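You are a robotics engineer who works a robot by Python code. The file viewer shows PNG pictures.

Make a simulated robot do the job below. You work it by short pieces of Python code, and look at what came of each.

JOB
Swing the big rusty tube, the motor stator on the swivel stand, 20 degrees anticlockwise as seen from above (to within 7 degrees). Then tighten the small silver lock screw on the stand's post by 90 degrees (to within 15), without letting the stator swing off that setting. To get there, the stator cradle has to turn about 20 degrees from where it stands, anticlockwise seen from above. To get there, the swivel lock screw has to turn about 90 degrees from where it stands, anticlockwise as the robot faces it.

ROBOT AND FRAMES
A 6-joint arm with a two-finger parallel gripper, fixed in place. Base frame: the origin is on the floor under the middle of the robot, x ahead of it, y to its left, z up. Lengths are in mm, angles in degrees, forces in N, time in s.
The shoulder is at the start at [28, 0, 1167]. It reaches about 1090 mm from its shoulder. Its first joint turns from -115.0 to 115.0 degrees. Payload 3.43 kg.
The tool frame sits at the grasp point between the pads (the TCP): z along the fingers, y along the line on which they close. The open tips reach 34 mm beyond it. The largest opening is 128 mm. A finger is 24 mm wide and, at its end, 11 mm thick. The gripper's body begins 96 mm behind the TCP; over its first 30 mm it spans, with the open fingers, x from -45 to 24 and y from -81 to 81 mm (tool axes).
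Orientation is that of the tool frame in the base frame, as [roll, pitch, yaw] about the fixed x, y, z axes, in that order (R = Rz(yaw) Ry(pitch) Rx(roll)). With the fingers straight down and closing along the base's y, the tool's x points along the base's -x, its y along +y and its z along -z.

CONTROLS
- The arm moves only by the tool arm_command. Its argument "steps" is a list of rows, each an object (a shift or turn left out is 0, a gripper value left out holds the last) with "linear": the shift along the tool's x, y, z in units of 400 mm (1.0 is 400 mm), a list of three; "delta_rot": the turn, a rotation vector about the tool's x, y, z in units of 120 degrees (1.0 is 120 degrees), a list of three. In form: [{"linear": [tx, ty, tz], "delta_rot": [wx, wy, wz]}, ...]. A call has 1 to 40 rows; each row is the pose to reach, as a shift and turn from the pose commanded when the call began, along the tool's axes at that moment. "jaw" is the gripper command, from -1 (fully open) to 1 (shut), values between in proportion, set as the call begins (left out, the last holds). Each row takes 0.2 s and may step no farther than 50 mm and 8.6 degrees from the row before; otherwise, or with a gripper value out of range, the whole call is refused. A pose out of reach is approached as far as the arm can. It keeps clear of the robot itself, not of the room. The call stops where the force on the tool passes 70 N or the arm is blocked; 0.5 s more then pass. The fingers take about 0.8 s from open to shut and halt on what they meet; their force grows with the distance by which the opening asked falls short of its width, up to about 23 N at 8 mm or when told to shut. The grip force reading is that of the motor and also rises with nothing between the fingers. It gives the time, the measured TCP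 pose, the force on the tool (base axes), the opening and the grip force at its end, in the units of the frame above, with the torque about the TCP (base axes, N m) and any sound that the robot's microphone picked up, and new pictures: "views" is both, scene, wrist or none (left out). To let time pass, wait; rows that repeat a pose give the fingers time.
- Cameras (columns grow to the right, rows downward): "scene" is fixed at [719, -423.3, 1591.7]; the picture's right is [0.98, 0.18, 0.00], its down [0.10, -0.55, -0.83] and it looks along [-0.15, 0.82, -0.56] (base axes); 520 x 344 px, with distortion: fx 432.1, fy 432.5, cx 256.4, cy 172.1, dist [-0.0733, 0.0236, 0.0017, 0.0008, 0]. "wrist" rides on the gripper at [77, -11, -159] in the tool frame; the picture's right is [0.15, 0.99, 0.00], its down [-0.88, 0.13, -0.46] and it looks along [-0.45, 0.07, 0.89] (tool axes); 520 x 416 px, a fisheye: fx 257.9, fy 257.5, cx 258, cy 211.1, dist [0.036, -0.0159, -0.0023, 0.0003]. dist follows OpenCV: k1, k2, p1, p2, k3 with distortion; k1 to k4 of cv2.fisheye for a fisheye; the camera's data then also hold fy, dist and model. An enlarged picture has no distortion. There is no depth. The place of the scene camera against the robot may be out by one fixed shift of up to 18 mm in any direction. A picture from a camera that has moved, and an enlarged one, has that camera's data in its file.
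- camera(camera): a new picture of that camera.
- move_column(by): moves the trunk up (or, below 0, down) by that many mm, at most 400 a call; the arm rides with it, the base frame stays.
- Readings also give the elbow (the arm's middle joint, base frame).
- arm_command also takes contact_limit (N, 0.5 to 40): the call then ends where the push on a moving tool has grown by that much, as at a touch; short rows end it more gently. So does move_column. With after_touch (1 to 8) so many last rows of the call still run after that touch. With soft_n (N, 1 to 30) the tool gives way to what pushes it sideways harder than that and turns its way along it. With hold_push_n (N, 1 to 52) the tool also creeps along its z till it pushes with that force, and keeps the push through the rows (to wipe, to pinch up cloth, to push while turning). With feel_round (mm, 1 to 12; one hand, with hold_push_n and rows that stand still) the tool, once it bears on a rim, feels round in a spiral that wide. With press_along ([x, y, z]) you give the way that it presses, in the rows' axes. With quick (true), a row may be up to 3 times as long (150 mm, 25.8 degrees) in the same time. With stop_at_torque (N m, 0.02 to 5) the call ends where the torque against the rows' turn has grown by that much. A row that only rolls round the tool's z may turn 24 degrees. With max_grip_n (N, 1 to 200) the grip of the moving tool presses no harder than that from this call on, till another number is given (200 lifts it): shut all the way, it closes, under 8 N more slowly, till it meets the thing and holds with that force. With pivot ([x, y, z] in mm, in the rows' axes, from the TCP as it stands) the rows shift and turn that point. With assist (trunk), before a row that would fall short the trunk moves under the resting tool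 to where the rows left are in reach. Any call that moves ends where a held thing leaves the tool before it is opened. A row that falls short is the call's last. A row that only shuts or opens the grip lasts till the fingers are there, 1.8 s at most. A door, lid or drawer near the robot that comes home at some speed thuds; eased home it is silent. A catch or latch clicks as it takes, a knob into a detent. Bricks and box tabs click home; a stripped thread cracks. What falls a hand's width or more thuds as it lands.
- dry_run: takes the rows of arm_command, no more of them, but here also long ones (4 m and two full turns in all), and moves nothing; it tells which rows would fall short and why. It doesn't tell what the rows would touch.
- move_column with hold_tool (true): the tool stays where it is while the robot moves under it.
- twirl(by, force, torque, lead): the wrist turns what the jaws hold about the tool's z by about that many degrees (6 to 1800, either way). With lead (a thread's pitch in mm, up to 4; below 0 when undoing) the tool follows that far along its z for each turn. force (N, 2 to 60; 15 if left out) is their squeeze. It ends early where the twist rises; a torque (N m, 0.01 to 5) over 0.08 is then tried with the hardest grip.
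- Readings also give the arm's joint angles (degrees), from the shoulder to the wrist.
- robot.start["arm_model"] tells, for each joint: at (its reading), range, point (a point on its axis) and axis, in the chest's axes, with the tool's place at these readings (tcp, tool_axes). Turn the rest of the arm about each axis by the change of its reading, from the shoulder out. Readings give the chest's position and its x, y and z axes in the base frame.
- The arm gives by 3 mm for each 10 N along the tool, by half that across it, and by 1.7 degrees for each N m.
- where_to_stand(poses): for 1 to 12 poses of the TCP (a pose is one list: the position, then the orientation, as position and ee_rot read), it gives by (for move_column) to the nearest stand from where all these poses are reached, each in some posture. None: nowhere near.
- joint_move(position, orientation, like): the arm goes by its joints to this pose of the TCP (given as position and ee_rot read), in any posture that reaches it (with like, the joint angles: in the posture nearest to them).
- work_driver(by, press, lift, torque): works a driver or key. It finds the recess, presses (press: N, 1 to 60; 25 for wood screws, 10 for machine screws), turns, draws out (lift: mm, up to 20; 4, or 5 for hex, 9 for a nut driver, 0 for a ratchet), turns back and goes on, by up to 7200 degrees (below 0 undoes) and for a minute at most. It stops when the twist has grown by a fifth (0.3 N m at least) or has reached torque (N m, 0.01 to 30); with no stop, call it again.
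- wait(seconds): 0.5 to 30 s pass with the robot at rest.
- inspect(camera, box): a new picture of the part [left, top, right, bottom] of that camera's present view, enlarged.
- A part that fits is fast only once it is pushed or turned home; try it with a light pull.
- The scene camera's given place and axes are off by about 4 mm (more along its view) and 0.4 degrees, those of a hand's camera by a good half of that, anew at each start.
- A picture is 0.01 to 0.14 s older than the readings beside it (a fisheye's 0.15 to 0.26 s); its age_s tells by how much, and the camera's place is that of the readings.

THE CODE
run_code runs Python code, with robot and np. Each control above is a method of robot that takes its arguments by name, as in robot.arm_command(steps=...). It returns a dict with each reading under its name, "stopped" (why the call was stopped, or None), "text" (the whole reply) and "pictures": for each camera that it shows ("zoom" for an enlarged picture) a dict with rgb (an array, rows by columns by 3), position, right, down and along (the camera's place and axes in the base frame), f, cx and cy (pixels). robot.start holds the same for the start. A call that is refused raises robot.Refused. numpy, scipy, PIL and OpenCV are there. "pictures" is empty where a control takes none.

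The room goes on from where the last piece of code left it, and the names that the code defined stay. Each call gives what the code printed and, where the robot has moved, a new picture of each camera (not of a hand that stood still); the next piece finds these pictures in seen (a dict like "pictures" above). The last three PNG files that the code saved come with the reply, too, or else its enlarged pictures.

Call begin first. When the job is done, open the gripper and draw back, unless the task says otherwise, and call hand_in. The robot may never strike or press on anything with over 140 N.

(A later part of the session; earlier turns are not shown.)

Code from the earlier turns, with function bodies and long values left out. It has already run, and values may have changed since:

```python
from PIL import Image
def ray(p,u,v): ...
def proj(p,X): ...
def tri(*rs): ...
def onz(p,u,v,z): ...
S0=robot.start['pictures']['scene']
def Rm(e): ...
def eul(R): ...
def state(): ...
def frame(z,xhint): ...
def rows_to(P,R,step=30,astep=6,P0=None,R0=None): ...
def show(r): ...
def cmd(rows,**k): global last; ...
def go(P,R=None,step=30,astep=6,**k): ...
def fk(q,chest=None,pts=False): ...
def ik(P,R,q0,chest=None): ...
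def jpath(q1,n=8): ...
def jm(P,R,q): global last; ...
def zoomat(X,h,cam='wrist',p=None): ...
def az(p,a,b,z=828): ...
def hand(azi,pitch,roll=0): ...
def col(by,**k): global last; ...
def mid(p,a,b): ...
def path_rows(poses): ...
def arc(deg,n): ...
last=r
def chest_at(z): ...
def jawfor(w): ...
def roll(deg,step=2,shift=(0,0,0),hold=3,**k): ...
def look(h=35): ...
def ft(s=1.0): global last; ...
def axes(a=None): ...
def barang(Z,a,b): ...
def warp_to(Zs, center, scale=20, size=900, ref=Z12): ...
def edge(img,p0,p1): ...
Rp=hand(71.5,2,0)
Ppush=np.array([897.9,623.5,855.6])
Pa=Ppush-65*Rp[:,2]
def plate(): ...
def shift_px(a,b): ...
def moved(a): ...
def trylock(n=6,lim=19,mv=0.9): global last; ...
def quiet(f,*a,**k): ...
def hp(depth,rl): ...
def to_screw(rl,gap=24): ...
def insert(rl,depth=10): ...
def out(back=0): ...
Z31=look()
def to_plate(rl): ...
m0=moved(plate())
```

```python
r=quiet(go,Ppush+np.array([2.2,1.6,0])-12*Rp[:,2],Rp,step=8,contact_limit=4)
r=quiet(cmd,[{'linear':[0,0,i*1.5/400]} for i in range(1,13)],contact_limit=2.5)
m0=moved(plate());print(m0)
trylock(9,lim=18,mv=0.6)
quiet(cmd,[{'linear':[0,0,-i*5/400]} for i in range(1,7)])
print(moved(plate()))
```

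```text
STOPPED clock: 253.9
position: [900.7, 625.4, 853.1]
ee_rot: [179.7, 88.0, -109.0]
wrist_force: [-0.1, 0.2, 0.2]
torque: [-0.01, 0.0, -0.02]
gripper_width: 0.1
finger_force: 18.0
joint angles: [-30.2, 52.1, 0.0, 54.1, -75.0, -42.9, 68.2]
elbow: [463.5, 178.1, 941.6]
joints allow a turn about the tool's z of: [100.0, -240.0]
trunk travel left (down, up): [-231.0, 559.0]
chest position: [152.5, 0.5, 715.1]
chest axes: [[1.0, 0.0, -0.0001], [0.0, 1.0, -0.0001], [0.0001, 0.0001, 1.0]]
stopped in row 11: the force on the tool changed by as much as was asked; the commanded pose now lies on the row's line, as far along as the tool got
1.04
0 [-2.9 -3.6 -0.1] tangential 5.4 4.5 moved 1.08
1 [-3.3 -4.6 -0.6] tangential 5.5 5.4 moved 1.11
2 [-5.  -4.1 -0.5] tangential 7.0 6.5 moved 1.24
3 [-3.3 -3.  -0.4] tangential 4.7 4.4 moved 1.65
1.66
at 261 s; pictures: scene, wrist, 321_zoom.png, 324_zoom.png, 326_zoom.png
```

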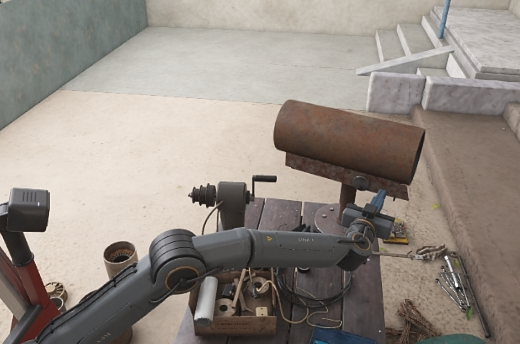

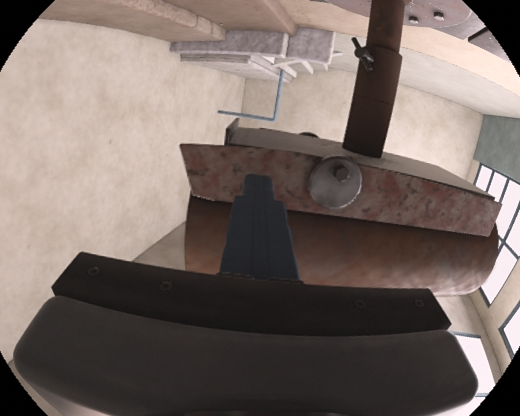

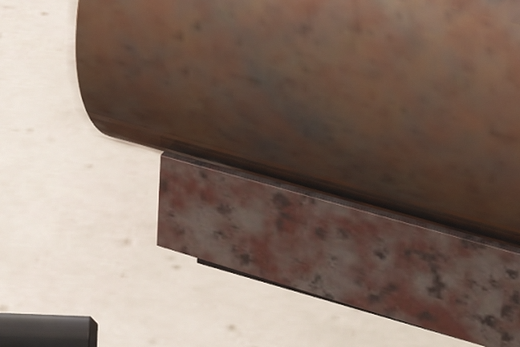

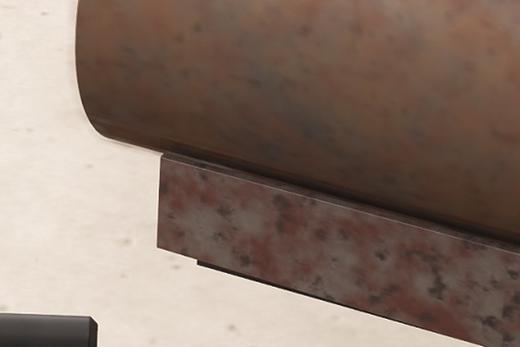

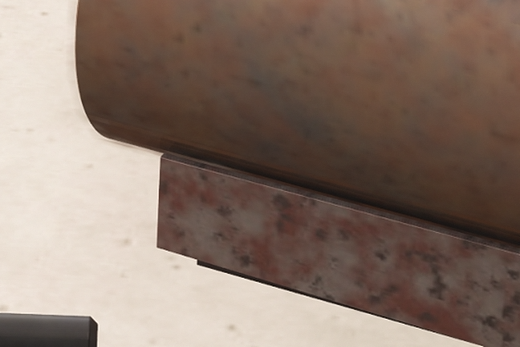

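```python
H=np.array([844.0,734.5,715.0]);AZ=120.6
to_screw(-58)
ok=insert(-58);ft()
Z32=look()
```

```text
F [-0.2, -0.4, 1.5] T [0.0, -0.03, -0.01] Ttool [ 0.007  0.01  -0.029] w 24.2 0.1 H in tool [-0.1  0.2 24.2] J7 16.1
at 276 s; pictures: scene, wrist, 336_zoom.png
```

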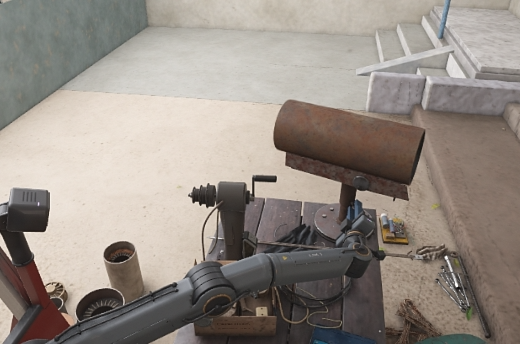

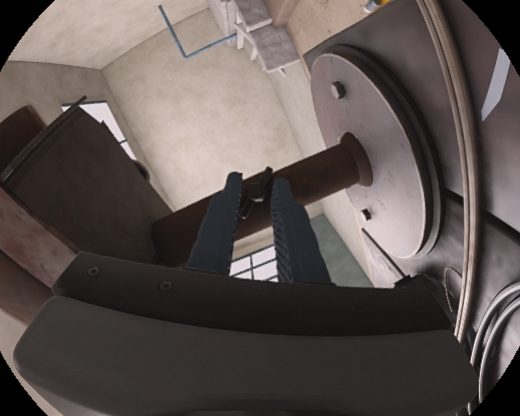

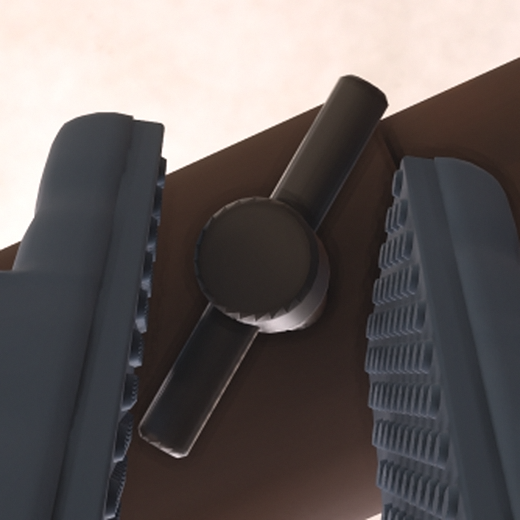

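```python
print(barang(Z32,(163,445),(364,92)))
r=quiet(roll,-46,step=2,shift=(0,0,1.0),hold=0,stop_at_torque=0.3);ft(0.5)
r=quiet(roll,-52,step=2,shift=(0,0,0),hold=1,stop_at_torque=0.3);ft()
Z33=look()
```

```text
(127.5, 43.0, array([843.6, 734.3, 715.3]))
F [0.7, -0.7, 2.5] T [0.03, 0.01, 0.04] Ttool [ 0.039 -0.032  0.007] w 24.5 1.3 H in tool [-0.4  0.3 23.5] J7 -30.4
F [-0.8, 0.5, 1.0] T [0.03, 0.07, -0.03] Ttool [-0.01   0.036  0.073] w 25.2 2.9 H in tool [ 0.5 -0.4 23. ] J7 -81.5
at 288 s; pictures: scene, wrist, 343_zoom.png
```

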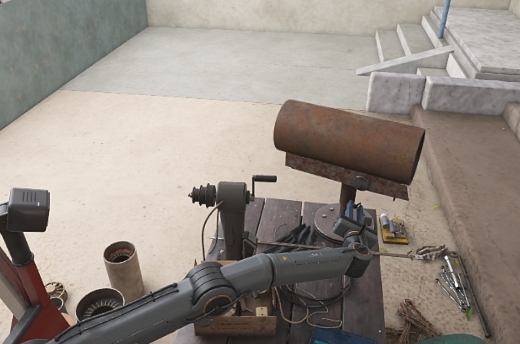

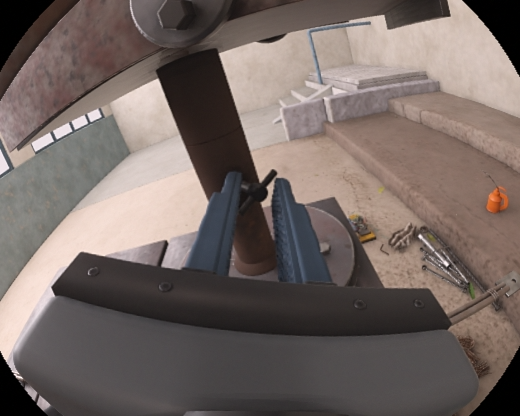

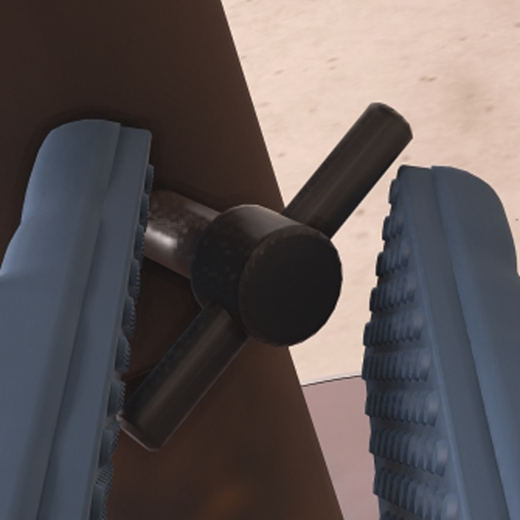

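```python
a=barang(Z33,(137,435),(393,120));print(a)
d=210.4-a[0]%360
r=quiet(roll,-d*1.25,step=1,hold=1,stop_at_torque=0.25);ft()
out(14);ft()
Z34=look()
print('cradle',moved(plate()))
```

```text
(-155.5, 43.2, array([844. , 734.5, 713.8]))
F [-2.2, 2.2, 1.7] T [-0.01, 0.13, -0.08] Ttool [-0.069  0.007  0.136] w 25.7 4.1 H in tool [ 0.5 -0.6 23. ] J7 -89.3
F [-0.3, 0.7, -0.2] T [0.0, -0.01, -0.02] Ttool [-0.018  0.011 -0.008] w 28.7 0.0 H in tool [-0.2 -2.6 57.8] J7 -81.4
cradle 1.66
at 295 s; pictures: scene, wrist, 351_zoom.png, 352_zoom.png
```

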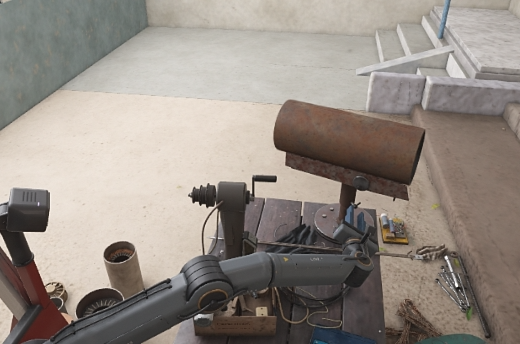

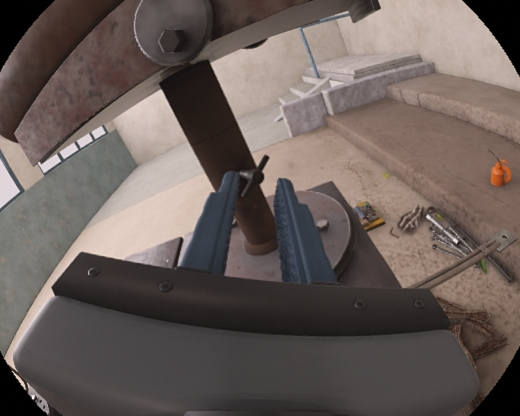

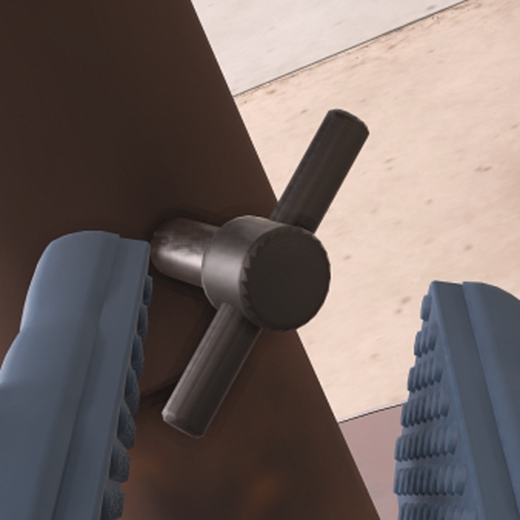

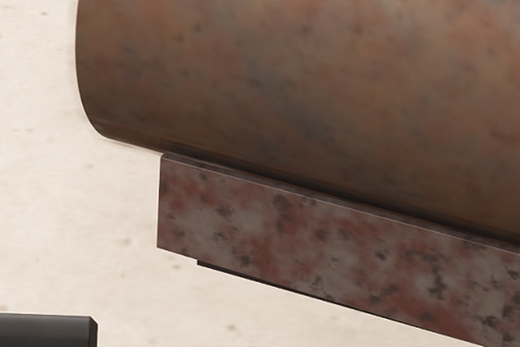

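```python
a=barang(Z34,(182,426),(349,121));print(a,'turned',a[0]%360-120.4)
r=quiet(go,[835,560,755],hand(85,5,-150),step=15,contact_limit=8)
r=quiet(go,[790,470,800],hand(72,5,-150),step=15,jaw=-1)
r=quiet(col,330);show(r)
r=robot.wait(seconds=3);last=r
SA=robot.inspect(camera='scene',box=[270,130,330,180])['pictures']['zoom']
print('cradle',moved(SA))
```

```text
(-149.6, 43.2, array([843.8, 734.4, 715.1])) turned 90.0
{'stopped': None, 'position': [790.6, 469.7, 1129.7], 'ee_rot': [-100.3, -59.7, -9.2], 'wrist_force': [-0.4, 0.3, -0.5], 'torque': [0.01, 0.02, 0.03], 'gripper_width': 127.5, 'finger_force': 0.0, 'joint angles': [-19.6, 41.6, 0.0, 79.4, -73.3, -55.4, -94.6], 'elbow': [351.7, 103.4, 1333.1], 'chest position': [61.8, -0.9, 1046.4]}
Traceback (most recent call last):
  File "code63", line 8, in <module>
    print('cradle',moved(SA))
                   ~~~~~^^^^
  File "code52", line 9, in moved
    def moved(a): return round(float(shift_px(SG,a)@dpx/(dpx@dpx)),2)
                                     ~~~~~~~~^^^^^^
  File "code52", line 6, in shift_px
    M=np.eye(2,3,dtype='f4');_,M=cv2.findTransformECC(ga,gb,M,cv2.MOTION_TRANSLATION);return M[:,2]
                                 ~~~~~~~~~~~~~~~~~~~~^^^^^^^^^^^^^^^^^^^^^^^^^^^^^^^^
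cv2.error: OpenCV(4.12.0) /io/opencv/modules/video/src/ecc.cpp:589: error: (-7:Iterations do not converge) The algorithm stopped before its convergence. The correlation is going to be minimized. Images may be uncorrelated or non-overlapped in function 'findTransformECC'
at 310 s; pictures: scene, wrist, 358_zoom.png
```

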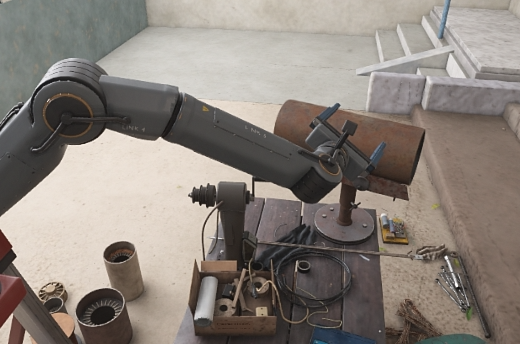

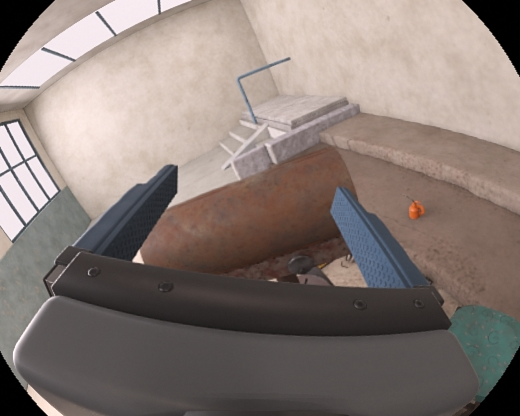

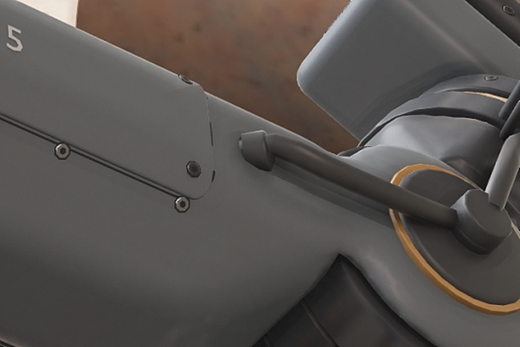

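```python
r=quiet(col,120)
p,R_=state()
P=np.array([700,470,1330.])
print(robot.dry_run(steps=rows_to(P,R_))['text'])
r=quiet(go,P,R_,step=20)
r=robot.wait(seconds=2);last=r
SA=robot.inspect(camera='scene',box=[270,130,330,180])['pictures']['zoom']
SBb=robot.inspect(camera='scene',box=[335,165,415,225])['pictures']['zoom']
try: print('cradle',moved(SA))
except Exception as e: print('hidden')
Sn=robot.camera(camera='scene')['pictures']['scene']
c=[np.array(Image.fromarray(s['rgb'][80:344,170:440]).resize((675,660),Image.BICUBIC)) for s in(S0,Sn)]
Image.fromarray(np.hstack(c)).save('a.png');Image.fromarray(SA['rgb']).save('b.png');Image.fromarray(SBb['rgb']).save('c.png')
```

```text
every row is in reach
cradle 1.66
at 316 s; pictures: scene, wrist, a.png, b.png, c.png
```

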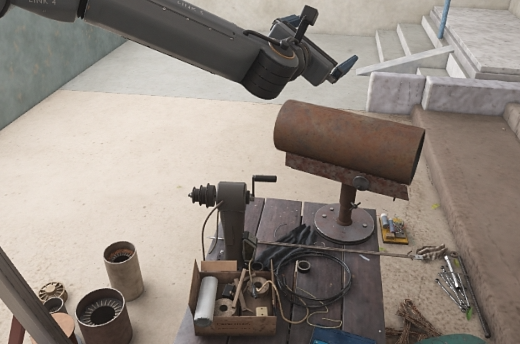

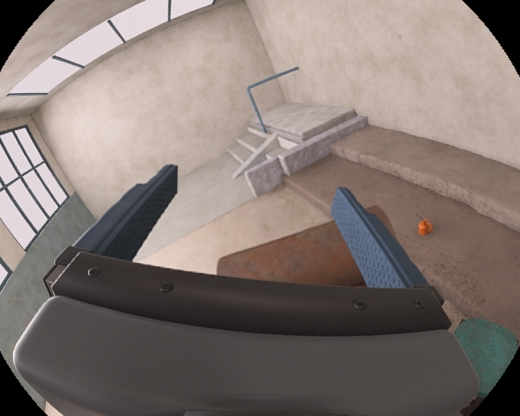

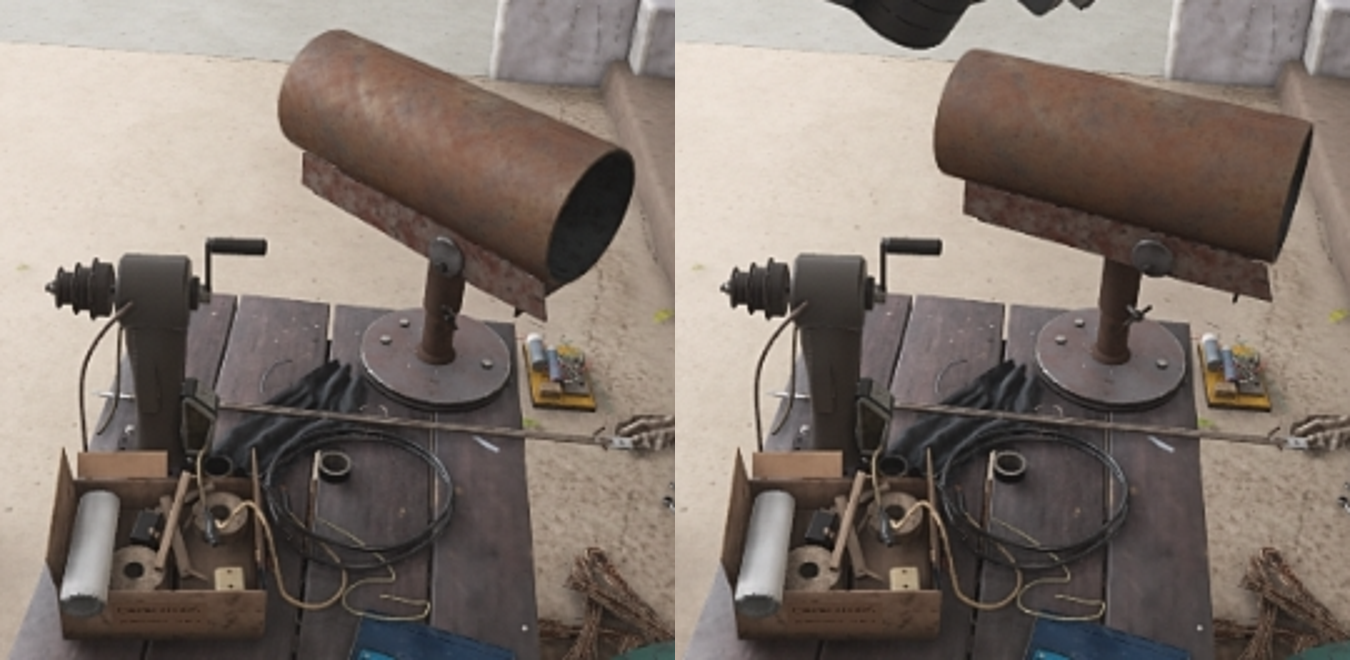

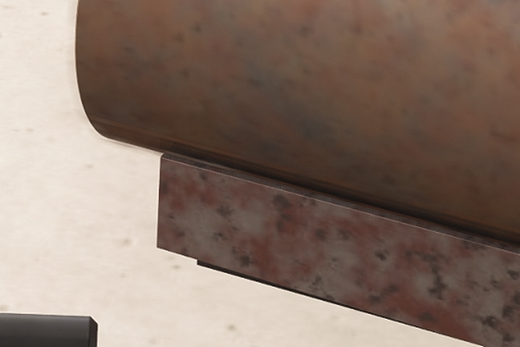

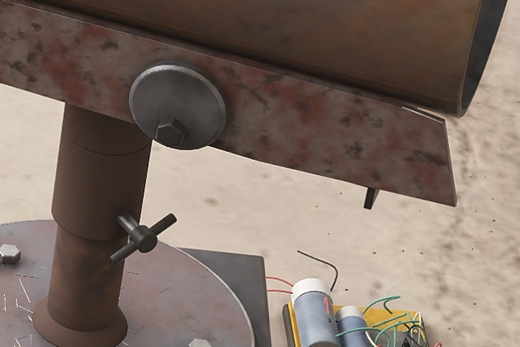

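Request:
hand_in()

```text
Handed in.
```

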